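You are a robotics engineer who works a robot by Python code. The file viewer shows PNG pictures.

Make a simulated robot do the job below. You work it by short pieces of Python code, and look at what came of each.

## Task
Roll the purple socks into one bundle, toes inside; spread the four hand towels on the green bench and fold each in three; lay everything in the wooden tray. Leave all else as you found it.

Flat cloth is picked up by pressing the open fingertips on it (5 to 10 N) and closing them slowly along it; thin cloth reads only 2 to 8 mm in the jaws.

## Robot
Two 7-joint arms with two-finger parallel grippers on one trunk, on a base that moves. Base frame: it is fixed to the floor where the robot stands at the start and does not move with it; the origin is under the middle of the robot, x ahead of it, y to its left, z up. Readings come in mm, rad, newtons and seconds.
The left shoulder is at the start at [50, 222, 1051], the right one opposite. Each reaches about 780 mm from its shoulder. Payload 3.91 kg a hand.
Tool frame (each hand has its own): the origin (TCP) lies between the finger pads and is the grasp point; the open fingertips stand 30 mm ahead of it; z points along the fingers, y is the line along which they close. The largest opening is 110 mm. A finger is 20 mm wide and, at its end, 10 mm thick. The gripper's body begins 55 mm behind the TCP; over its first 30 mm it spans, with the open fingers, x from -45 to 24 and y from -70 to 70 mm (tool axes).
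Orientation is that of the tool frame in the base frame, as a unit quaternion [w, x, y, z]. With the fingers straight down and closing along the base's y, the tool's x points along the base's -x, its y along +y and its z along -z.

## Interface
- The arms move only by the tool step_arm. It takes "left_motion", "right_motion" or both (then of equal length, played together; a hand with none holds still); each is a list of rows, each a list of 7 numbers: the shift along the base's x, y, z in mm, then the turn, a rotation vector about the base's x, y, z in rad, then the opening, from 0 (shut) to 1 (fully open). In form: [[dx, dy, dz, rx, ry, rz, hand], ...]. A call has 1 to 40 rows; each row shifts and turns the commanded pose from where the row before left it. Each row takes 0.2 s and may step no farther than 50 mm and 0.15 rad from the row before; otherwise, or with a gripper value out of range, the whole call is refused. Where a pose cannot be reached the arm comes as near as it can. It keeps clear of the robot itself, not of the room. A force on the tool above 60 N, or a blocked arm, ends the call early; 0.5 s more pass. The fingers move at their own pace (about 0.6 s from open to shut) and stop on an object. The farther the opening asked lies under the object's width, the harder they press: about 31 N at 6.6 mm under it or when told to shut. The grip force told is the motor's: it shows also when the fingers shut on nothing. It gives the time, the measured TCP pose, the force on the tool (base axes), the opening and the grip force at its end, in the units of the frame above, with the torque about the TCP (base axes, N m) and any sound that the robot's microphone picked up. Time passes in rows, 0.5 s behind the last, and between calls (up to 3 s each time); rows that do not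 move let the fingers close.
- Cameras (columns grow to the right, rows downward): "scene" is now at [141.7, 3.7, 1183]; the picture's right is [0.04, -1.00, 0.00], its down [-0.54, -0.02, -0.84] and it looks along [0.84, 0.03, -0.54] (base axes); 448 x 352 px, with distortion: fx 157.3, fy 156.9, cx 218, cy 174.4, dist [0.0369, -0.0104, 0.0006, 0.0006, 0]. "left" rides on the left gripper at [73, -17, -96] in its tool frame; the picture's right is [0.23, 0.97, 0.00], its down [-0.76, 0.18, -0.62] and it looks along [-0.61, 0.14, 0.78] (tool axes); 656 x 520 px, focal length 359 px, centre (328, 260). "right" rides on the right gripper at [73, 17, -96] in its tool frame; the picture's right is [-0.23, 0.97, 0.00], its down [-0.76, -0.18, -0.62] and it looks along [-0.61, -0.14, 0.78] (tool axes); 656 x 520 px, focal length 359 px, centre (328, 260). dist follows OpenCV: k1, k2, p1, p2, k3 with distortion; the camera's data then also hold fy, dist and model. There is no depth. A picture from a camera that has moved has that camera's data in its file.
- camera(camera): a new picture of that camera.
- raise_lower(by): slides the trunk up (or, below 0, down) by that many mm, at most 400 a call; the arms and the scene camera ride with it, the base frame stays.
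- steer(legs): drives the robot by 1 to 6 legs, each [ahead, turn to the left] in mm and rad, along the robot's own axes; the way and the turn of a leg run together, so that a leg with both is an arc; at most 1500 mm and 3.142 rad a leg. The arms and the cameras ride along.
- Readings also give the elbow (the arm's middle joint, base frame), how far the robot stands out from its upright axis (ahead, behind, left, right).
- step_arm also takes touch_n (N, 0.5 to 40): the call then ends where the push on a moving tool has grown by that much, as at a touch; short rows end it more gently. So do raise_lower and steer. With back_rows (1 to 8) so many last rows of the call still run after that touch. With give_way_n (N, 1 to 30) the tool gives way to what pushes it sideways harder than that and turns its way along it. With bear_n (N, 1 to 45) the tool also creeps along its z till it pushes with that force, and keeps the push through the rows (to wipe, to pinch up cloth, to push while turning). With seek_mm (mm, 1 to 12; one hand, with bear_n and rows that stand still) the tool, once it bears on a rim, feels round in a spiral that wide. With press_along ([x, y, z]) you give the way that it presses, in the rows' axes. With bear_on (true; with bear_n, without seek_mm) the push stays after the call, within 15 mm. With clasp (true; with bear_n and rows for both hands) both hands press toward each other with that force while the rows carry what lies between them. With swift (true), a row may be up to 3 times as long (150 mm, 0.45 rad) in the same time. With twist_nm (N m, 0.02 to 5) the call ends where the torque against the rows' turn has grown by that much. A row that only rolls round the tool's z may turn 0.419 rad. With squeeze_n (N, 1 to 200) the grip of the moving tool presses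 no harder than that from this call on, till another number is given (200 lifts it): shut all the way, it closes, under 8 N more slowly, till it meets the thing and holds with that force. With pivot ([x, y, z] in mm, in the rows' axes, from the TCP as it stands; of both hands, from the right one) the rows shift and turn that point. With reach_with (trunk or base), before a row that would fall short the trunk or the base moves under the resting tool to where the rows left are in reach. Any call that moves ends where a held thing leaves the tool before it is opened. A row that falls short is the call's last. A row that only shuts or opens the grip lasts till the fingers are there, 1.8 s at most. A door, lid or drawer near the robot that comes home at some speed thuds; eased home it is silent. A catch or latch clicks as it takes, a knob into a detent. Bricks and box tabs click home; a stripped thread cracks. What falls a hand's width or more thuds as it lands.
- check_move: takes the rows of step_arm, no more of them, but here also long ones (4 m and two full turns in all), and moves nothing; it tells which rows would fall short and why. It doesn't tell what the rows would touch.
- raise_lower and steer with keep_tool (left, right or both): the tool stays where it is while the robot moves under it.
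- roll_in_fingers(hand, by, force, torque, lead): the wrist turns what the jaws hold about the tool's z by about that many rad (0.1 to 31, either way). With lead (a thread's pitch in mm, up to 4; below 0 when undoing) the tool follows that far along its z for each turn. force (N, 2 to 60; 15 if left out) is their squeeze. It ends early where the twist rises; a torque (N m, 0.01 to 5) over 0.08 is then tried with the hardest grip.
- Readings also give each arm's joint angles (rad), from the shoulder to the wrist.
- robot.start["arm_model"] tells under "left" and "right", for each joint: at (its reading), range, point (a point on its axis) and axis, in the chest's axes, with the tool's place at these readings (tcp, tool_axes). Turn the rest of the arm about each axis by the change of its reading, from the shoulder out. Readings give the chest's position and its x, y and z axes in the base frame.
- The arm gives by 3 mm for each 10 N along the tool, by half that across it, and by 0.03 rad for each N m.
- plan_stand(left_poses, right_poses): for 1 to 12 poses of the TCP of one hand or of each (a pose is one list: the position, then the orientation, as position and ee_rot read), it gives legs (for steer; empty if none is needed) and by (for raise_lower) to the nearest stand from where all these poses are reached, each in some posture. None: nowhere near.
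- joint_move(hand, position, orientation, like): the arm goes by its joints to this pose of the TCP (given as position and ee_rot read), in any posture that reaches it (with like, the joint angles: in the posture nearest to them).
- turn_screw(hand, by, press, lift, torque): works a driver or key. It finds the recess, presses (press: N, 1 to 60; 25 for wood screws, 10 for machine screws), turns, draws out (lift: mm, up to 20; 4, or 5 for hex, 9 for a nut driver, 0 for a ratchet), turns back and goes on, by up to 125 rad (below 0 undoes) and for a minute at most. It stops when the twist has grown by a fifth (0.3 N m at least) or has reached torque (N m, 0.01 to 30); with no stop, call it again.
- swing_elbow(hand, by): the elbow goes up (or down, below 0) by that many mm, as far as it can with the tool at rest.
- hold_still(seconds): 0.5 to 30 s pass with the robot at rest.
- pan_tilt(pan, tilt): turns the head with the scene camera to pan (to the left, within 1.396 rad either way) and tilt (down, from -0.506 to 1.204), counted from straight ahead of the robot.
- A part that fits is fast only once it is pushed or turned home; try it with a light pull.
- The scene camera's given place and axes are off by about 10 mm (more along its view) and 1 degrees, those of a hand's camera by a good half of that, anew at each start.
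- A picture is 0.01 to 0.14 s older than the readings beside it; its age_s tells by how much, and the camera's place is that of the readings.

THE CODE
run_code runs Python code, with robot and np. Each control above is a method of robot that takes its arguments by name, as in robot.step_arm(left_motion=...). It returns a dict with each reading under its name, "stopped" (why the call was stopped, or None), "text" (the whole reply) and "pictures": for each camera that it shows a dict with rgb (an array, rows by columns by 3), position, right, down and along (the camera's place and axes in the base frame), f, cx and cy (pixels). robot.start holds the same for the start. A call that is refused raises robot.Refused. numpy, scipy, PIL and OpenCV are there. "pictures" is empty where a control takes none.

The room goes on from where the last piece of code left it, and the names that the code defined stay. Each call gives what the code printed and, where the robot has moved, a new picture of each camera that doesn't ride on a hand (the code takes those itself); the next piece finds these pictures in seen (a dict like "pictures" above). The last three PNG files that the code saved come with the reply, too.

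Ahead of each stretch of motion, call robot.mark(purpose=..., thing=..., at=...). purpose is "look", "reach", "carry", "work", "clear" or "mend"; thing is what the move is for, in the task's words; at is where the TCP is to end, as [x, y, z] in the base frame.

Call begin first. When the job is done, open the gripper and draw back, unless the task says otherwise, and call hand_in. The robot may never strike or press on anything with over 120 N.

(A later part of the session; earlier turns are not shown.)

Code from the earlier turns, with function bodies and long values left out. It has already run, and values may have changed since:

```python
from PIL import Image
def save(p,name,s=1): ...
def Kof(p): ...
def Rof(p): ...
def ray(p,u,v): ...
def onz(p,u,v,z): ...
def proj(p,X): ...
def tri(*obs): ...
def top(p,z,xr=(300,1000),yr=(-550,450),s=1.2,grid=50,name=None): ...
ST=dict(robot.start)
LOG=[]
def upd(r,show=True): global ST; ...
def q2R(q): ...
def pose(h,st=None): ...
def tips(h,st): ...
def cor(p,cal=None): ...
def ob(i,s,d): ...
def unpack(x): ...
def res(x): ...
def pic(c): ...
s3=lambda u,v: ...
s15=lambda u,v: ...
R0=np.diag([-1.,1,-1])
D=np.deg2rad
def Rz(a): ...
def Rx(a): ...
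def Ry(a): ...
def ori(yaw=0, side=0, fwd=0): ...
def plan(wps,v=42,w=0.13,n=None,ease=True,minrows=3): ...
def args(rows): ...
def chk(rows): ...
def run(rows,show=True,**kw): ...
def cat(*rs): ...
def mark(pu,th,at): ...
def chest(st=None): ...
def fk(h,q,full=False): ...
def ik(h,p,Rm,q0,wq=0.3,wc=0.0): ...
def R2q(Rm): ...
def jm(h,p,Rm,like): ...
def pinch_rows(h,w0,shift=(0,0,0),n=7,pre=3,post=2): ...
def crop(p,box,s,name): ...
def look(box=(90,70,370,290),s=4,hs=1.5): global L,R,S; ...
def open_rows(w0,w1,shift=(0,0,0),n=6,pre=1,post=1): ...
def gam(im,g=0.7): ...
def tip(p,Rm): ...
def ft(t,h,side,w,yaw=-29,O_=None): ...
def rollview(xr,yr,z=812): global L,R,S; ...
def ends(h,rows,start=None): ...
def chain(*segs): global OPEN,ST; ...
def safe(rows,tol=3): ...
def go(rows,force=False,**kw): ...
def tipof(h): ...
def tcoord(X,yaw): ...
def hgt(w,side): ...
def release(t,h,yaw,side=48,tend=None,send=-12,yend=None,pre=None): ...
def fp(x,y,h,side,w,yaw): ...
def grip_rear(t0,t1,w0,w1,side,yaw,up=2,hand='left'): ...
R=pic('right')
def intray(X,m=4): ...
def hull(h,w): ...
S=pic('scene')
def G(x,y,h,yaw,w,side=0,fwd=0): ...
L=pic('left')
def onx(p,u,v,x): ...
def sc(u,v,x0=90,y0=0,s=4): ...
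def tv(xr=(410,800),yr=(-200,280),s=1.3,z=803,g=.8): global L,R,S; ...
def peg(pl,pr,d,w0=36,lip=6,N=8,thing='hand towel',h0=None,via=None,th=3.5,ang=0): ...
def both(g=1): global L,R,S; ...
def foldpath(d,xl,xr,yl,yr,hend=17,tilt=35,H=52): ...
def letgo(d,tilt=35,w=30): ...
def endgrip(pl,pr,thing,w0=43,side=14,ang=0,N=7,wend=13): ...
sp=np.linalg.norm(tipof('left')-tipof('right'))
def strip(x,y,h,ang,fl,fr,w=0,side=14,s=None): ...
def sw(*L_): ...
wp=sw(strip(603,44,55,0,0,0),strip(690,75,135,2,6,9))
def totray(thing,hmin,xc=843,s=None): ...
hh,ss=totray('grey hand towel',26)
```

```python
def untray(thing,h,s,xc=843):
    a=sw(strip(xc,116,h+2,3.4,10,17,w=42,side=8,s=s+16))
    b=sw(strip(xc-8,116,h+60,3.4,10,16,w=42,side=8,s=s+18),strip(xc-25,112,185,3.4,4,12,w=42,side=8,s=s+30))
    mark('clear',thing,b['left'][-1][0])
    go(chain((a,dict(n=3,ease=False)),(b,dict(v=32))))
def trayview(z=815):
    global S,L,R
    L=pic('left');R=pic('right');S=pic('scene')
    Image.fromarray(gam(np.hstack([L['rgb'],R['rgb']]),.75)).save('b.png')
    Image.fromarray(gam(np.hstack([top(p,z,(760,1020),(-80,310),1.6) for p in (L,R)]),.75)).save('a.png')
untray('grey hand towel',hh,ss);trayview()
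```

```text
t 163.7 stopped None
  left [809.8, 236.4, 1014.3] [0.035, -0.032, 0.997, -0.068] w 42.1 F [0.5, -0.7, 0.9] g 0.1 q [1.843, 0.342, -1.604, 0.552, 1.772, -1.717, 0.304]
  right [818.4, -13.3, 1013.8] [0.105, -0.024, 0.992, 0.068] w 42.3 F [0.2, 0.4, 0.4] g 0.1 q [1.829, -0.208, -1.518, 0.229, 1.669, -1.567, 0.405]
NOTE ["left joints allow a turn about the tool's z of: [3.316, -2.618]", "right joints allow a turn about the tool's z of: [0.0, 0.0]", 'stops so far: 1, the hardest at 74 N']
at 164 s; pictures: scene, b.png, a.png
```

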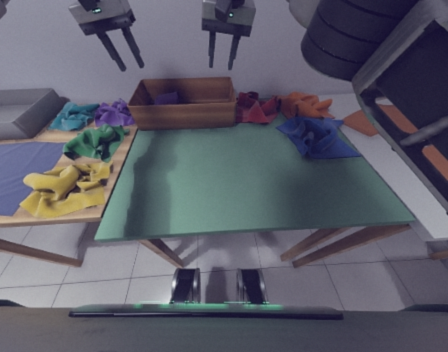

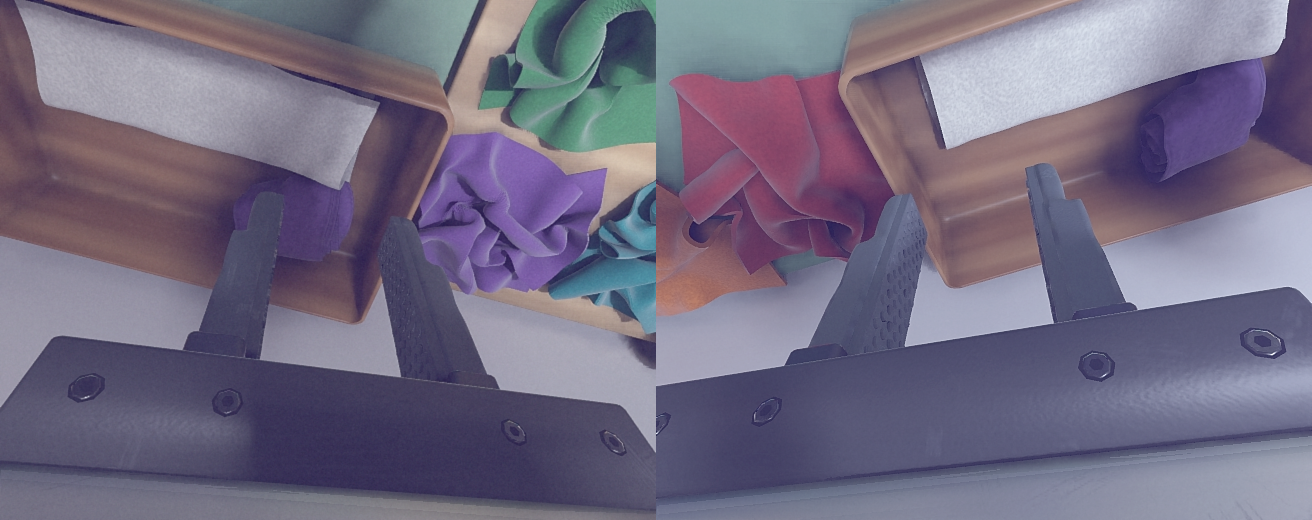

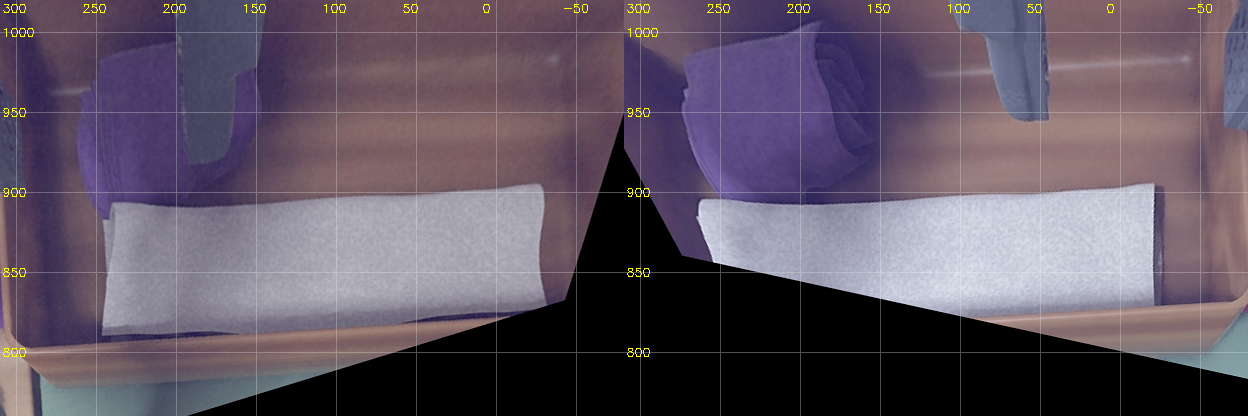

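```python
wl=[G(720,130,185,-35,42,0,10),G(630,-60,150,-75,42,0,20)]
wr=[G(760,-180,200,20,42,5,8),G(655,-400,150,60,40,0,0)]
mark('reach','blue hand towel',wr[-1][0])
go(plan({'left':wl,'right':wr},v=42))
L=pic('left');R=pic('right');S=pic('scene')
save(R,'r.png',1.5);save(L,'l.png',1.5)
Image.fromarray(gam(np.hstack([top(p,805,(600,900),(-490,-180),2,grid=20) for p in (R,cor(LOG[6]))]),.75)).save('a.png')
```

```text
t 166.9 stopped None
  left [627.3, -50.0, 978.2] [0.138, 0.598, 0.783, -0.104] w 42.1 F [-0.2, 1.7, -0.2] g 0.0 q [1.77, 0.284, -1.477, 1.607, 1.751, -1.365, 0.045]
  right [655.5, -399.8, 980.0] [-0.002, -0.497, 0.868, -0.001] w 39.3 F [1.2, -0.6, -0.2] g 0.1 q [1.78, 1.096, -1.477, 1.449, 1.632, -1.862, -0.677]
NOTE ["left joints allow a turn about the tool's z of: [2.967, -3.491]", "right joints allow a turn about the tool's z of: [3.665, -2.269]", 'stops so far: 1, the hardest at 74 N']
at 167 s; pictures: scene, r.png, l.png, a.png
```

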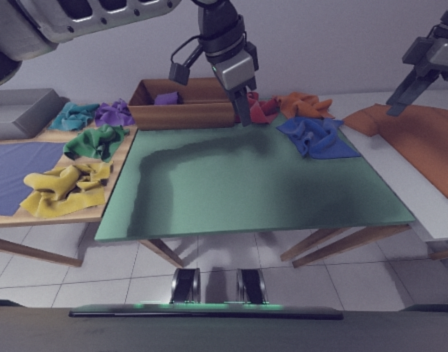

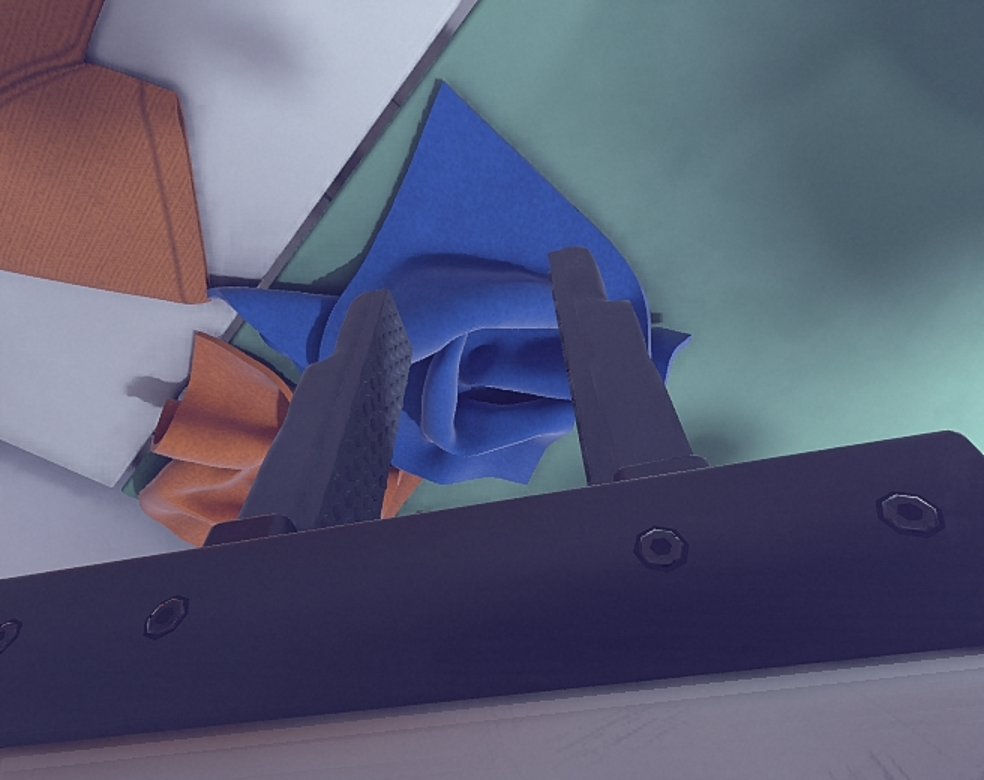

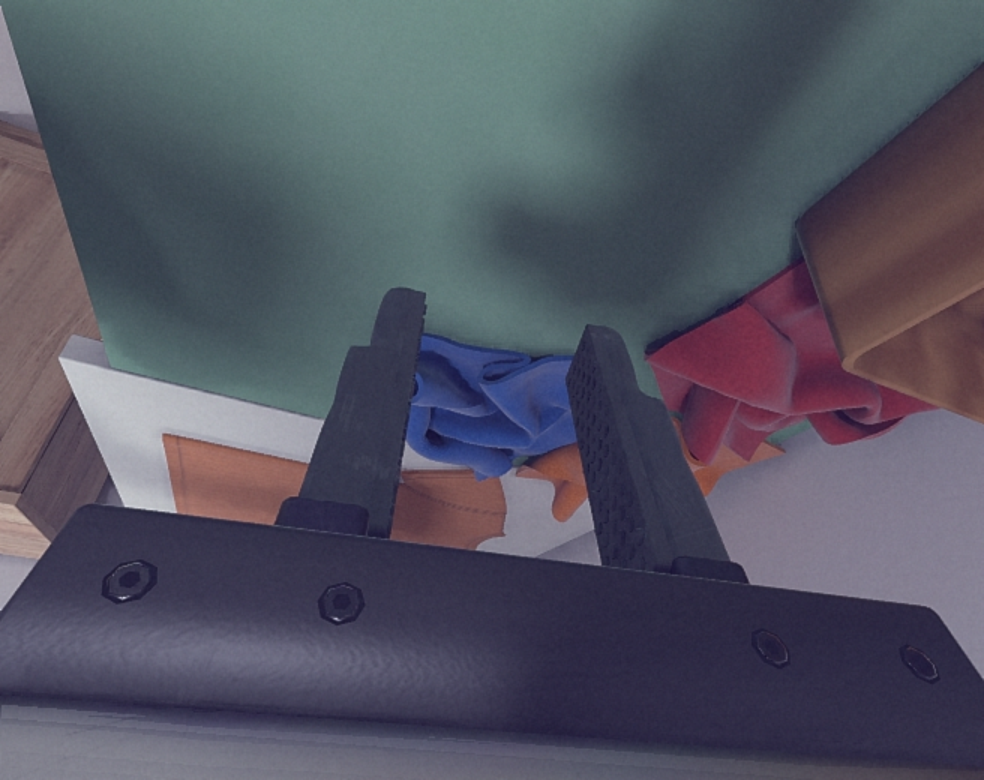

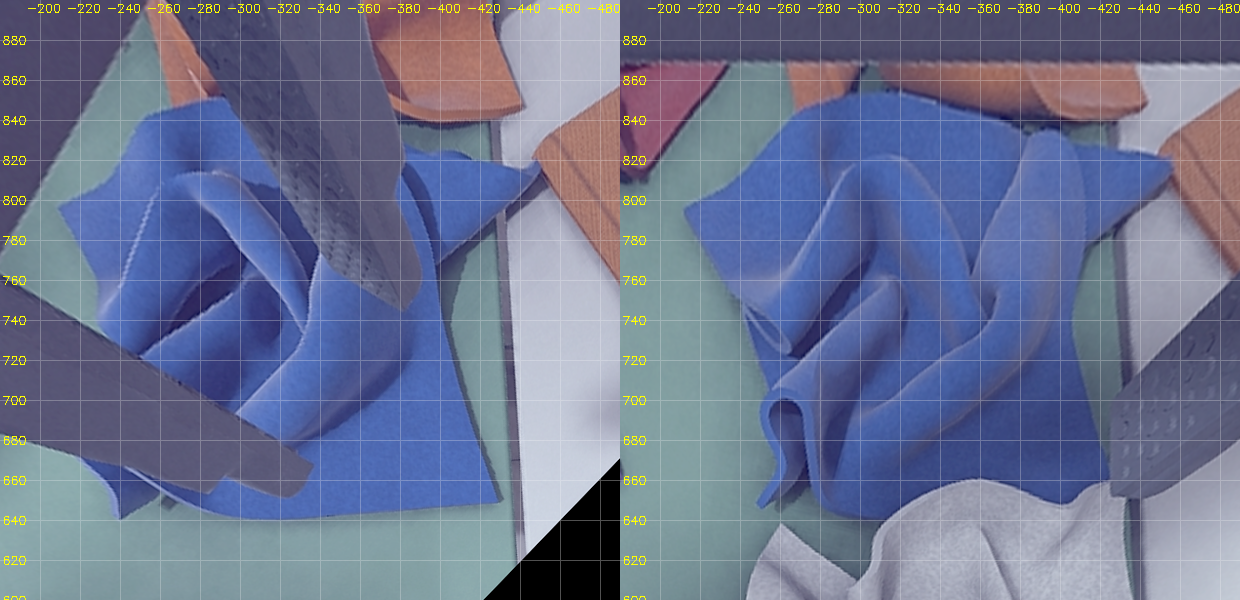

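```python
def peg1(h,c,yaw,w0=40,N=8,thing='hand towel',th=4,via=(),side=0,fwd=0,shift=(0,0,0),other=None):
    ex=9.5*abs(np.sin(D(fwd)))+(w0/2+10)*abs(np.sin(D(side)))
    wp={h:list(via)+[G(*c,th+ex+26,yaw,w0,side,fwd),G(*c,th+ex+3,yaw,w0,side,fwd)]}
    if other: wp.update(other)
    mark('reach',thing,wp[h][-1][0]);go(plan(wp,v=32,w=.14),show=False)
    mark('work',thing,wp[h][-1][0]);run({h:pinch_rows(h,w0,shift,n=5,pre=2)},bear_n=N)
peg1('right',(674,-408),100,thing='blue hand towel');both()
```

```text
NOTE ["right joints allow a turn about the tool's z of: [4.363, -1.571]", 'stops so far: 1, the hardest at 74 N']
t 171.0 stopped None
  left [626.9, -49.5, 978.4] [0.138, 0.597, 0.783, -0.103] w 42.1 F [0.0, 1.5, -0.2] g 0.1 q [1.77, 0.284, -1.477, 1.607, 1.751, -1.365, 0.045]
  right [674.8, -407.2, 833.3] [-0.002, 0.768, -0.641, 0.005] w 8.3 F [0.7, -2.3, 8.3] g 24.6 q [1.506, 1.096, -1.578, 1.419, 1.546, -1.494, -1.429]
NOTE ["right joints allow a turn about the tool's z of: [4.363, -1.571]", 'stops so far: 1, the hardest at 74 N']
at 171 s; pictures: scene, b.png
```

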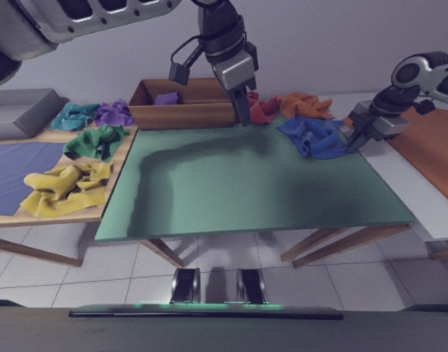

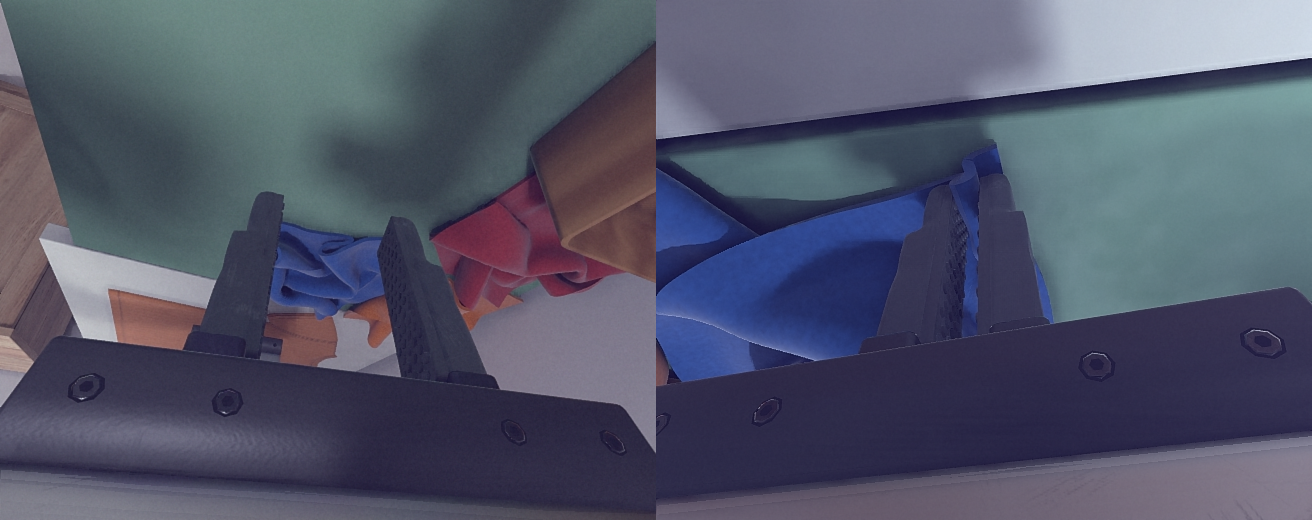

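```python
wr=[G(655,-395,120,98,0,0,10),G(610,-280,300,93,0,0,35),G(600,-120,385,90,0,0,48)]
wl=[G(620,-10,160,-80,50,0,32),G(605,70,170,-87,60,0,50),G(600,110,175,-90,70,0,62)]
mark('carry','blue hand towel',wr[-1][0])
go(plan({'left':wl,'right':wr},v=36))
look((130,0,410,220))
```

```text
t 174.7 stopped None
  left [600.2, 136.4, 988.8] [0.365, 0.608, 0.603, -0.366] w 69.0 F [-0.3, 3.0, -0.1] g 0.1 q [1.225, 1.122, -1.066, 1.918, 2.33, -1.07, -0.956]
  right [599.4, -142.5, 1201.0] [0.285, -0.646, 0.646, 0.29] w 7.6 F [1.3, -1.3, -0.4] g 23.2 q [1.972, 0.836, -1.194, 1.497, 2.395, -1.571, -0.562]
NOTE ["left joints allow a turn about the tool's z of: [2.269, -4.189]", "right joints allow a turn about the tool's z of: [3.84, -2.618]", 'stops so far: 1, the hardest at 74 N']
at 175 s; pictures: scene, l.png, r.png, s.png
```

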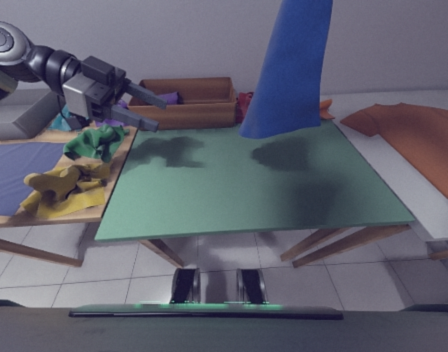

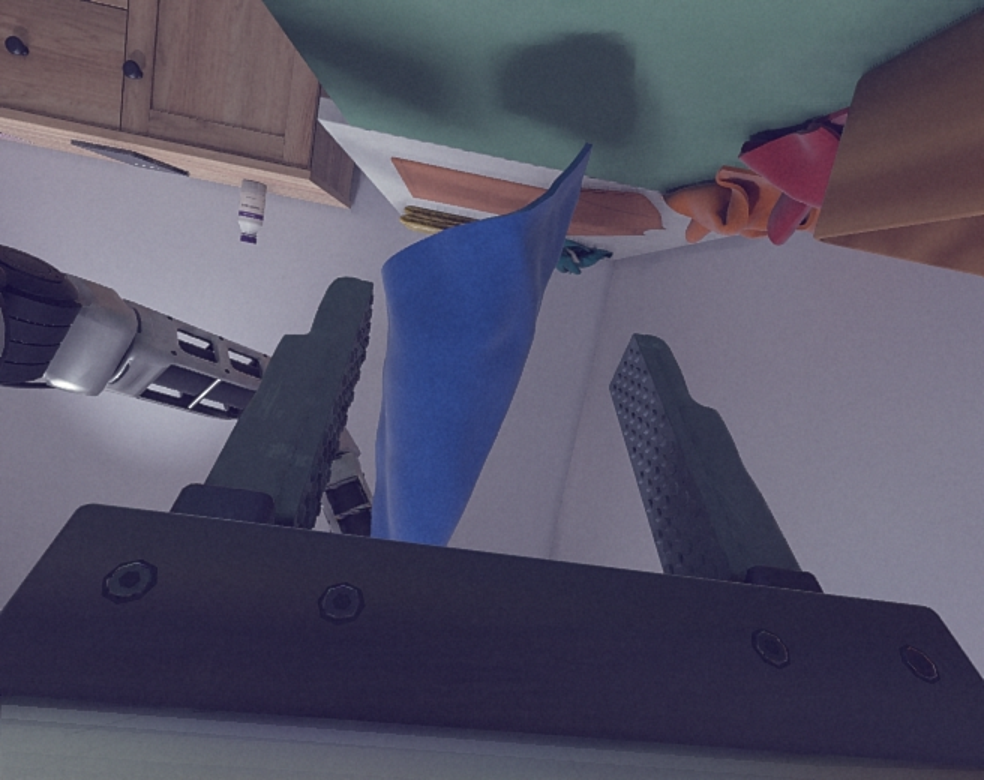

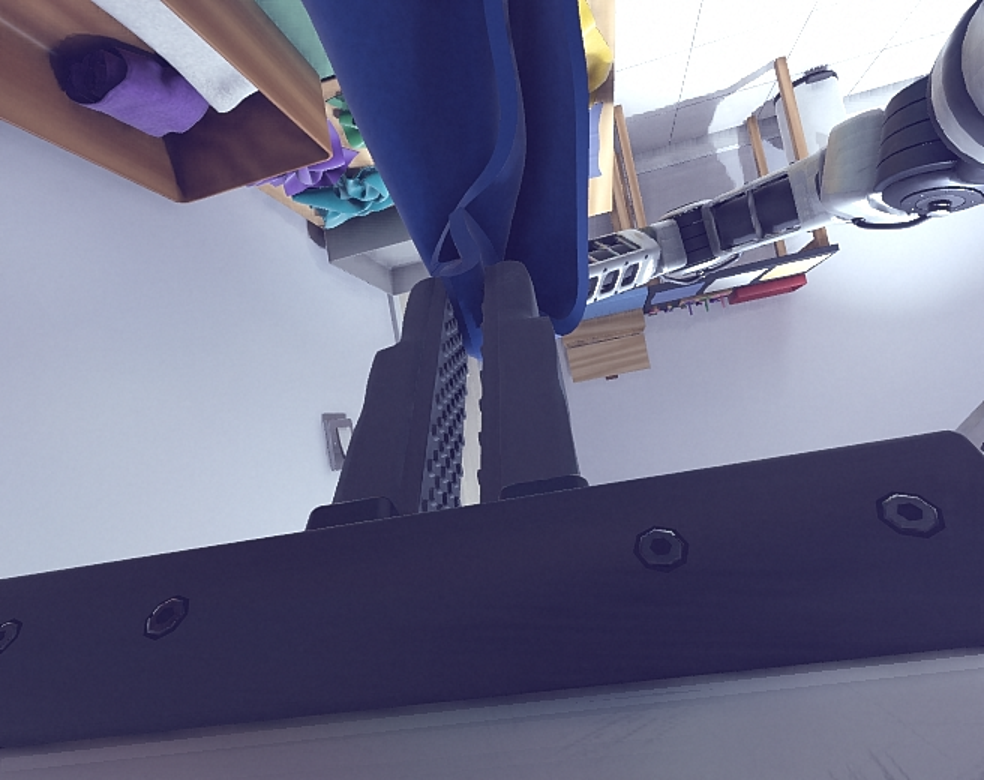

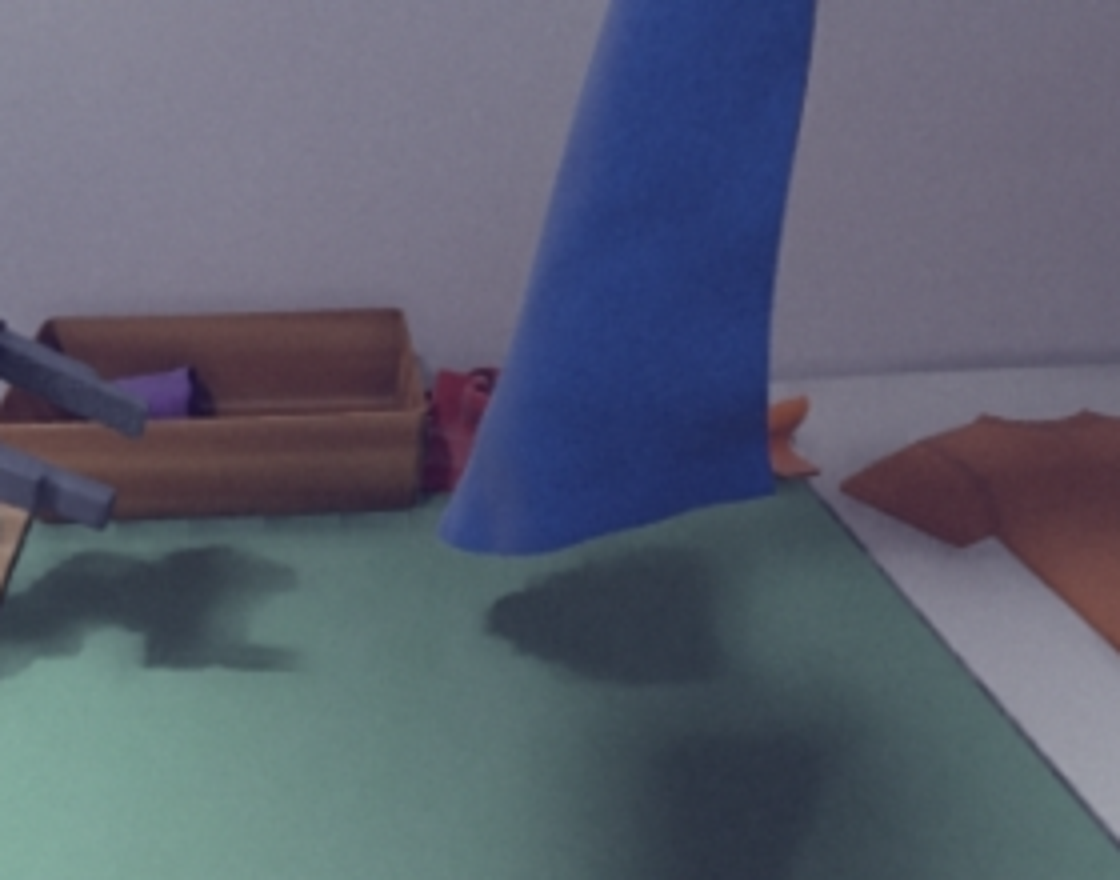

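```python
print('tips',tipof('right'))
print('near leaf corner',tri((S,*sc(775,492,130,0)),(L,*s15(383,268))))
print('low corner',[onz(L,*s15(590,143),z).round() for z in(830,845,860,875,890)])
for z in (830,860,890): print(proj(S,onz(L,*s15(590,143),z)))
```

```text
tips [ 599.20619167 -120.21204162 1180.91992656]
near leaf corner (array([ 546.9, -189.3,  974. ]), [16.2, 16.2])
low corner [array([ 685., -204.,  830.]), array([ 673., -152.,  845.]), array([ 661., -100.,  860.]), array([649., -48., 875.]), array([637.,   4., 890.])]
[[283.84685329 142.19176681]]
[[252.20968844 139.94874943]]
[[215.21743986 137.21194344]]
at 175 s; pictures: none, as the robot has not moved
```

```python
def GT(x,y,z,yaw,w,tilt=0,az=0):
    """tip at x,y,z; jaws' yaw; then lean the fingers by tilt toward azimuth az"""
    Rm=Rz(az)@Ry(-tilt)@Rz(-az)@Rz(yaw)@R0; return (tip([x,y,z],Rm),Rm,w)
wr=[GT(620,-112,1186,20,0,42,50),GT(640,-105,1190,-48,0,38,10)]
wl=[G(580,112,176,-75,64,0,62),G(555,105,178,-55,60,0,62)]
mark('work','blue hand towel',wr[-1][0])
go(plan({'left':wl,'right':wr},v=36,w=.12))
look((110,0,390,220))
```

```text
Traceback (most recent call last):
  File "code65", line 8, in <module>
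    go(plan({'left':wl,'right':wr},v=36,w=.12))
    ~~^^^^^^^^^^^^^^^^^^^^^^^^^^^^^^^^^^^^^^^^^
  File "code23", line 42, in go
    if 'every row is in reach' not in c['text'] and not force: raise Exception(c['text'])
                                                               ^^^^^^^^^^^^^^^^^^^^^^^^^^
Exception: left hand would fall short: row 20 (row 20: joint 4 at its end (1 is at the shoulder); short by 4.0 mm and 0.035 rad; the last pose is in reach with the trunk moved by -50.0 mm; with reach_with the robot looks for a place from which the rows are in reach)
at 175 s; pictures: scene
```

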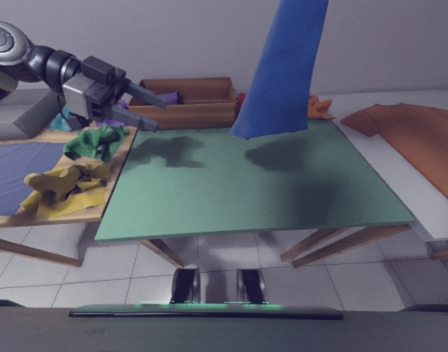

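```python
wr=[GT(640,-112,1186,20,0,42,50),GT(675,-105,1190,-48,0,40,10)]
wl=[G(595,112,176,-78,64,0,62),G(590,110,178,-62,60,0,60)]
mark('work','blue hand towel',wr[-1][0])
go(plan({'left':wl,'right':wr},v=36,w=.12))
look((110,0,390,220))
S2=pic('scene');print(ST['time_s'],np.abs(S2['rgb'].astype(int)-S['rgb']).mean(),L['state']['time_s'],S['state']['time_s'])
```

```text
t 180.1 stopped None
  left [578.3, 132.4, 992.5] [0.429, 0.446, 0.742, -0.258] w 60.0 F [-0.9, 1.2, -0.9] g 0.1 q [1.311, 1.328, -1.145, 2.335, 1.756, -0.695, -0.124]
  right [656.8, -108.8, 1213.0] [0.286, 0.384, 0.857, 0.19] w 4.6 F [2.9, 2.1, -0.5] g 31.3 q [2.485, 0.564, -1.724, 1.611, 1.813, -1.438, 1.901]
NOTE ["left joints allow a turn about the tool's z of: [2.793, -3.142]", "right joints allow a turn about the tool's z of: [1.047, -4.887]", 'stops so far: 1, the hardest at 74 N']
180.1 1.309783803436147 180.1 180.1
at 182 s; pictures: scene, l.png, r.png, s.png
```

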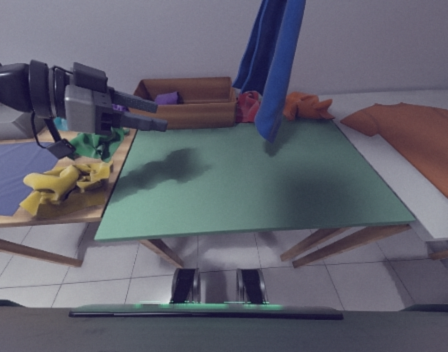

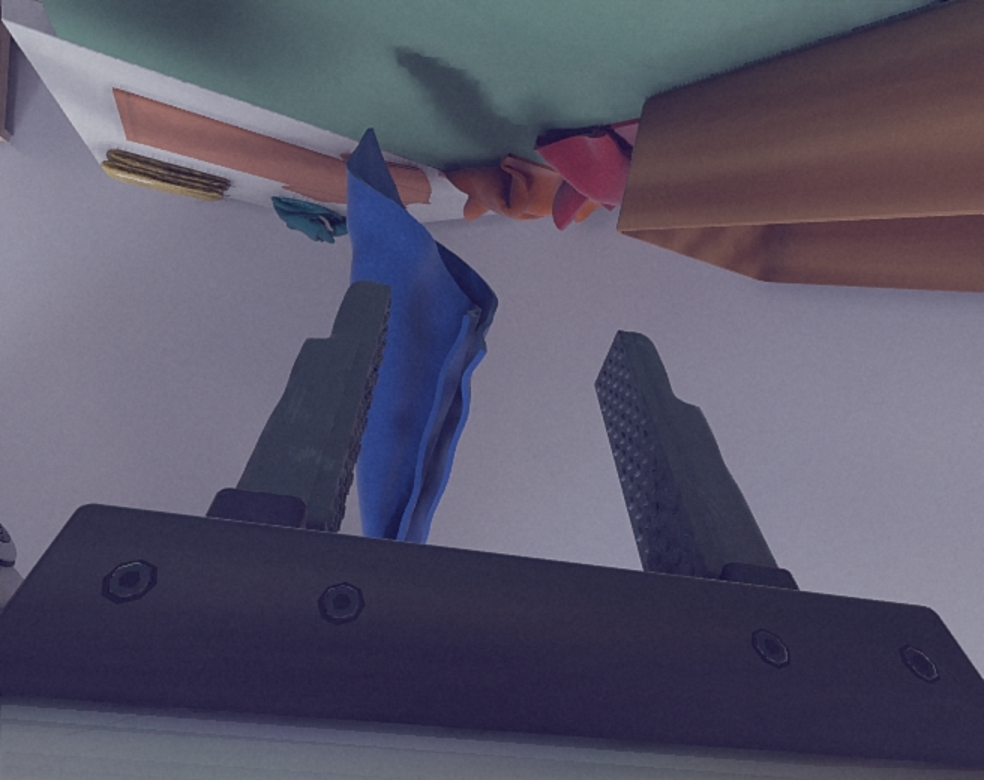

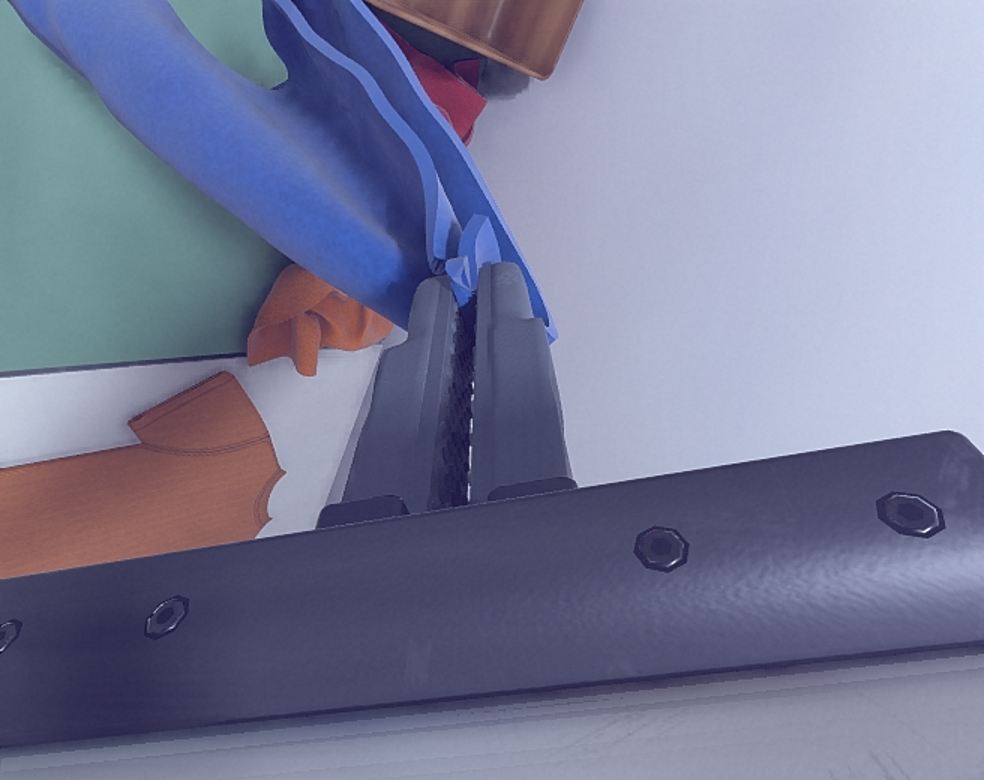

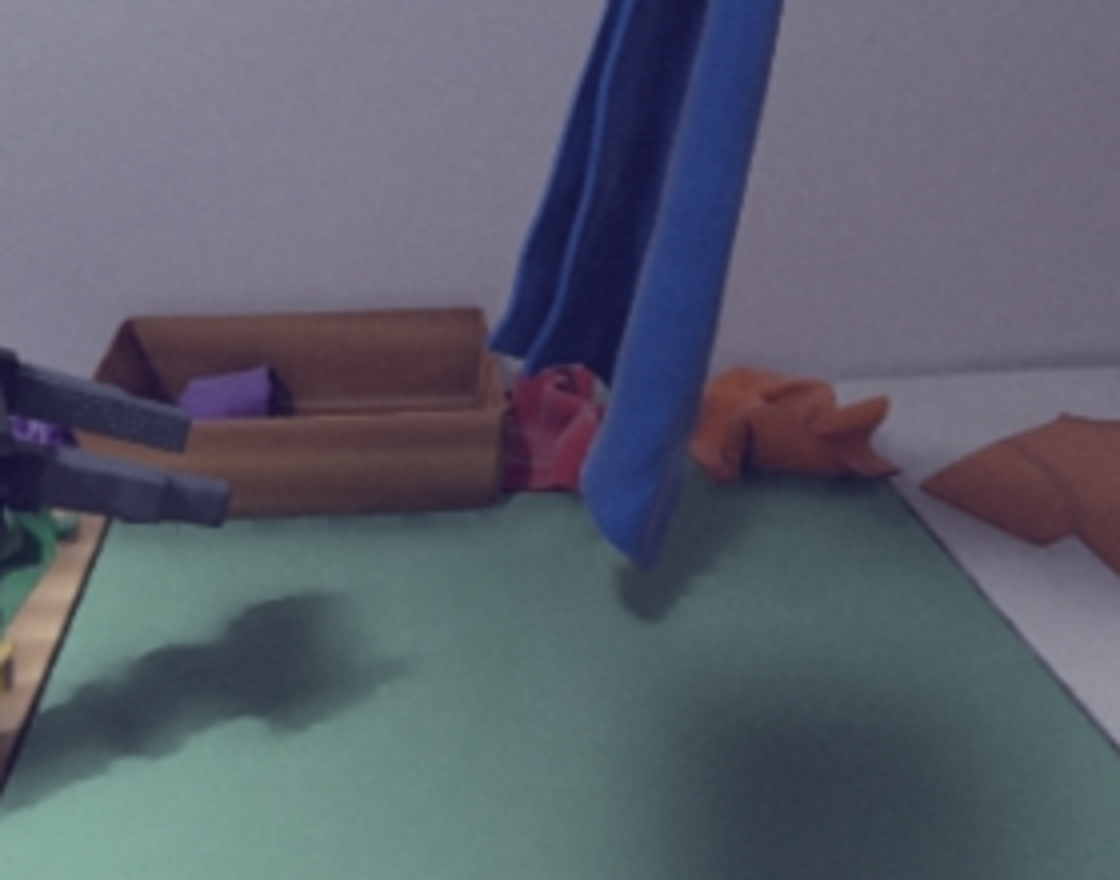

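```python
L=pic('left');S=pic('scene');R=pic('right')
a=np.array(Image.fromarray(gam(L['rgb'],.7)).crop((230,120,370,300)).resize((700,900),Image.BICUBIC))
b=np.array(Image.fromarray(gam(S['rgb'],.7)).crop((220,30,290,120)).resize((700,900),Image.BICUBIC))
Image.fromarray(np.hstack([a,b])).save('a.png')
```

```text
at 184 s; pictures: a.png
```

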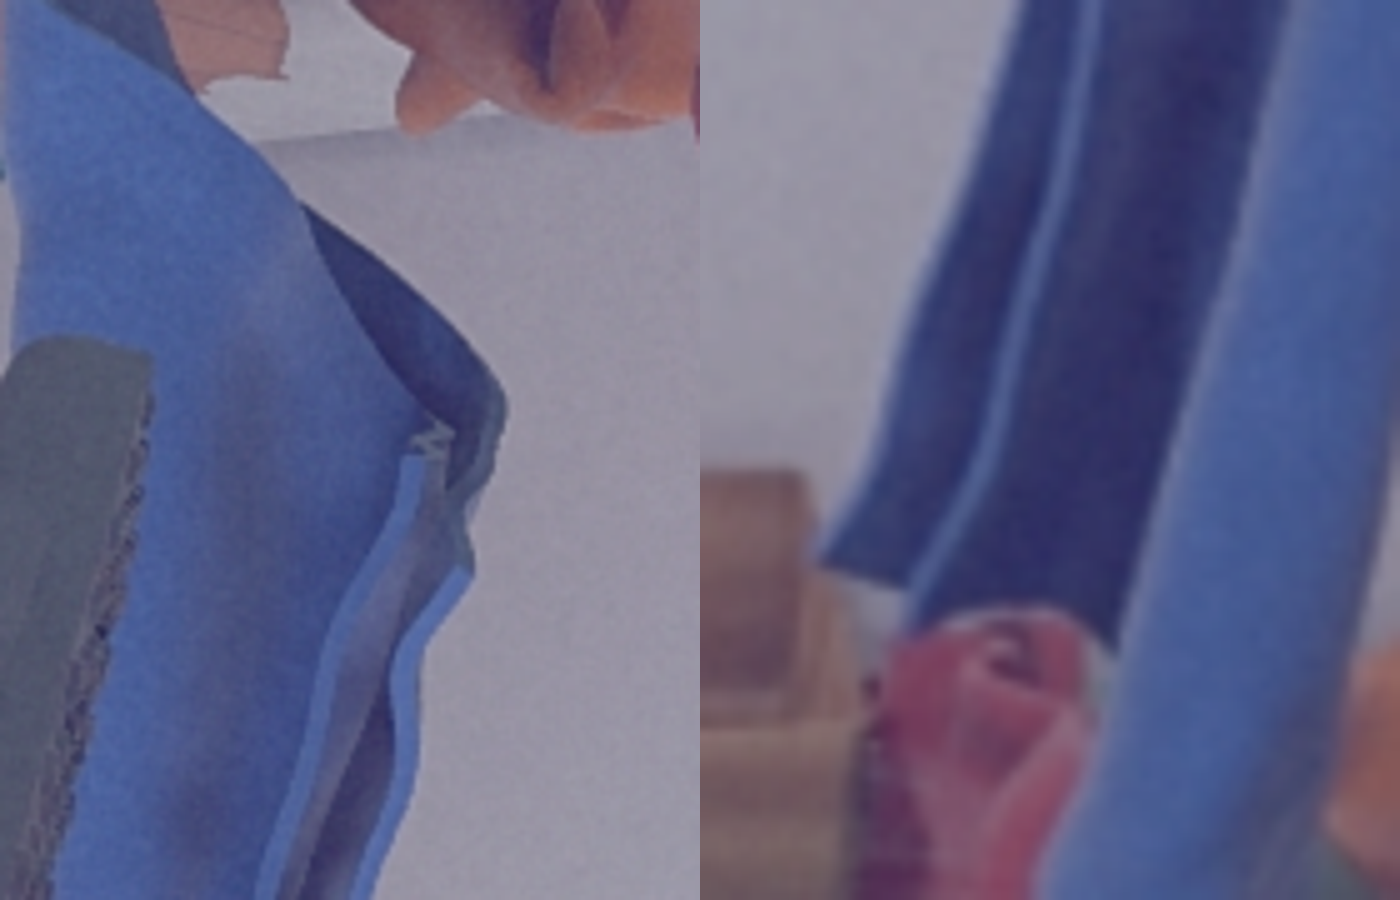

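```python
la=lambda u,v:sc(u,v,230,120,5); sa=lambda u,v:sc(u-700,v,220,30,10)
print('b4',tri((S,*sa(820,560)),(L,*la(463,568))))
print('b3',tri((S,*sa(905,625)),(L,*la(410,455))))
def curve3d(pa,A,pb,B):
    """points A in camera pa matched to polyline B in camera pb"""
    B=np.array(B,float);Bs=np.vstack([np.linspace(B[i],B[i+1],25) for i in range(len(B)-1)]);out=[]
    for a in A:
        r=[tri((pa,*a),(pb,*b)) for b in Bs];k=int(np.argmin([x[1][0] for x in r]));out.append(r[k])
    return out
for x in curve3d(S,[sa(870,470),sa(900,340),sa(960,180)],L,[la(463,568),la(405,660),la(405,770),la(360,895)]): print('e4',x)
for x in curve3d(S,[sa(985,470),sa(1015,340),sa(1060,180)],L,[la(410,455),la(395,520),la(335,620),la(310,750),la(265,895)]): print('e3',x)
for x in curve3d(S,[sa(905,585)],L,[la(463,568),la(455,510),la(500,420),la(480,360)]): print('bottom4',x)
for x in curve3d(S,[sa(980,612),sa(1060,610),sa(1110,650)],L,[la(410,455),la(445,425),la(400,380),la(330,260),la(290,190)]): print('bottom3',x)
```

```text
b4 (array([686.1, -34.6, 993.6]), [0.8, 0.8])
b3 (array([685.4, -55.7, 977.6]), [2.7, 2.7])
e4 (array([ 683.3,  -43.6, 1013.5]), [0.0, 0.0])
e4 (array([ 690.4,  -48.4, 1034.5]), [0.1, 0.1])
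e4 (array([ 691.8,  -57.3, 1059.9]), [0.0, 0.0])
e3 (array([ 681.1,  -67.6, 1014.3]), [0.2, 0.2])
e3 (array([ 682.4,  -70.5, 1036.8]), [0.0, 0.0])
e3 (array([ 681. ,  -74.4, 1062.6]), [0.2, 0.2])
bottom4 (array([695.7, -55. , 984.7]), [0.1, 0.1])
bottom3 (array([696.1, -73.9, 976.7]), [1.3, 1.3])
bottom3 (array([716.7, -96.7, 968.7]), [0.0, 0.0])
bottom3 (array([ 712.6, -110. ,  960.9]), [0.1, 0.1])
at 184 s; pictures: none, as the robot has not moved
```

```python
wl=[G(680,10,226,-82,40,0,68),G(689,-54,205,-85,38,0,70)]
mark('reach','blue hand towel',wl[-1][0])
go(plan({'left':wl},v=24,w=.12))
L=pic('left');S=pic('scene');Image.fromarray(gam(L['rgb'],.7)).resize((984,780),Image.BICUBIC).save('l.png');crop(S,(190,30,320,130),8,'s.png')
```

```text
t 186.7 stopped None
  left [686.0, -25.6, 1016.3] [0.422, 0.552, 0.606, -0.388] w 37.5 F [-0.2, 2.7, -0.6] g 0.0 q [1.33, 0.574, -1.134, 1.613, 2.053, -0.829, -0.688]
  right [656.3, -108.9, 1213.2] [0.285, 0.382, 0.858, 0.19] w 4.6 F [2.8, 2.0, -1.8] g 31.4 q [2.487, 0.564, -1.721, 1.609, 1.815, -1.44, 1.897]
NOTE ["left joints allow a turn about the tool's z of: [2.269, -4.189]", 'stops so far: 1, the hardest at 74 N']
at 187 s; pictures: scene, l.png, s.png
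```

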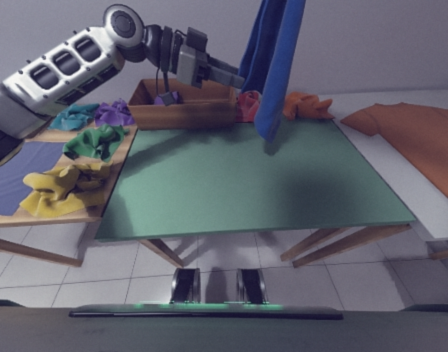

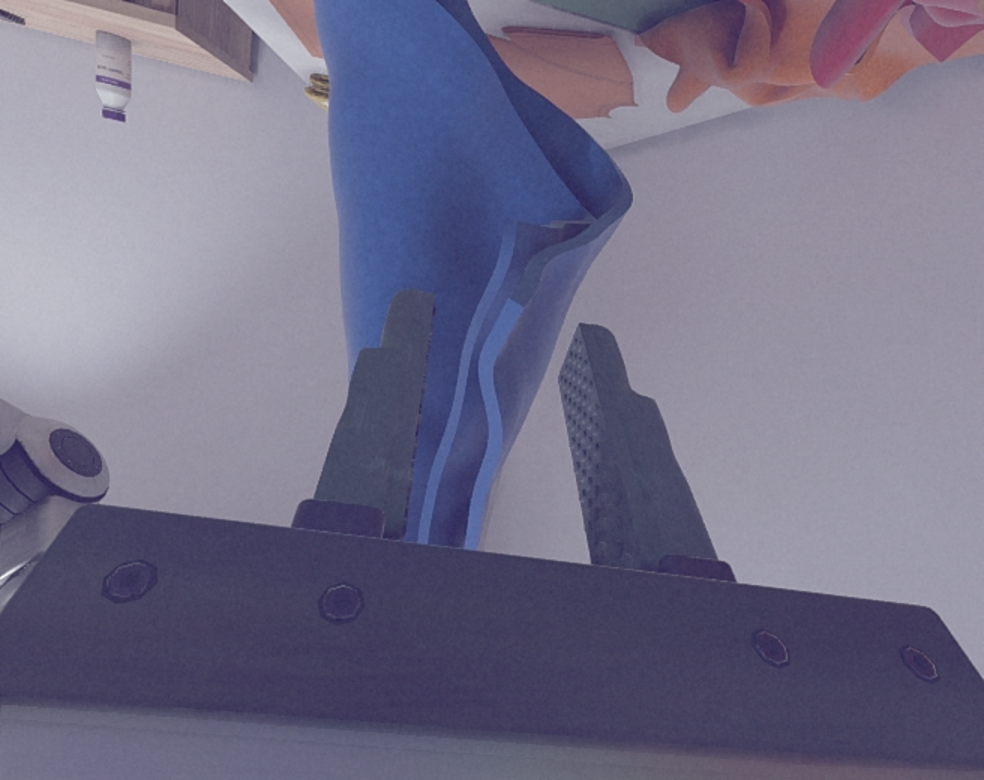

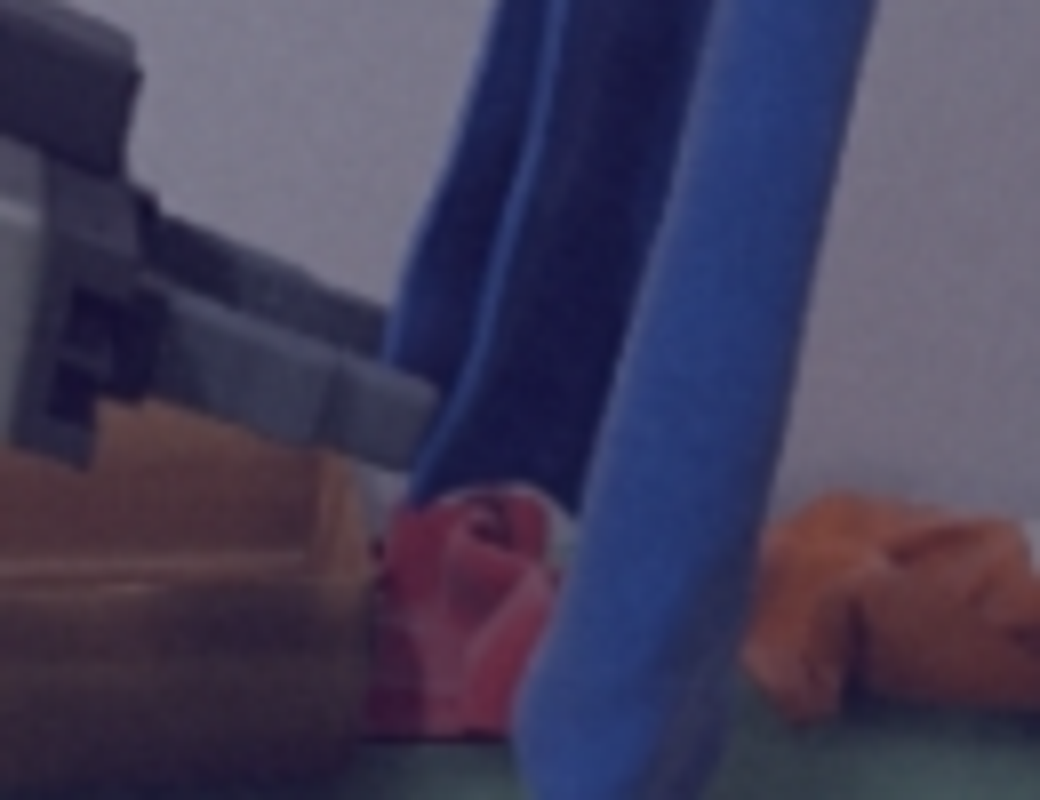

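```python
mark('reach','blue hand towel',pose('left')[0])
run({'left':np.array([[0,0,0,0,0,0,o] for o in(.2,.08,0,0,0)])})
if 1<ST['left_width']<6:
    wl=[G(688,-5,225,-88,0,8,55),G(690,70,270,-90,0,18,28),G(700,146,305,-90,0,28,0)]
    wr=[GT(680,-105,1175,-5,0,38,10),GT(690,-90,1145,45,0,33,5),G(700,-70,305,90,0,-28,0)]
    mark('carry','blue hand towel',wl[-1][0])
    go(plan({'left':wl,'right':wr},v=30,w=.14))
look((90,0,370,220),hs=1.2)
```

```text
t 188.6 stopped None
  left [686.0, -25.6, 1016.4] [0.422, 0.552, 0.606, -0.388] w 2.8 F [-0.3, 2.6, -0.6] g 31.4 q [1.33, 0.574, -1.134, 1.613, 2.053, -0.829, -0.688]
  right [656.3, -109.0, 1213.2] [0.285, 0.382, 0.858, 0.19] w 4.6 F [2.9, 1.9, -1.7] g 30.8 q [2.487, 0.564, -1.721, 1.609, 1.815, -1.44, 1.897]
NOTE ["left joints allow a turn about the tool's z of: [2.269, -4.189]", 'stops so far: 1, the hardest at 74 N']
t 192.9 stopped None
  left [686.4, 146.4, 1131.1] [0.17, 0.688, 0.685, 0.171] w 2.8 F [-1.0, -1.0, 0.6] g 31.4 q [2.089, 0.604, -1.447, 1.592, 1.599, -1.712, -0.581]
  right [686.9, -69.7, 1131.1] [0.171, -0.686, 0.687, -0.169] w 4.6 F [0.7, 0.3, 1.0] g 30.7 q [2.238, 0.384, -1.66, 1.48, 1.742, -1.564, -0.483]
NOTE ["left joints allow a turn about the tool's z of: [2.269, -3.491]", "right joints allow a turn about the tool's z of: [3.491, -2.443]", 'stops so far: 1, the hardest at 74 N']
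at 193 s; pictures: scene, l.png, r.png, s.png
```

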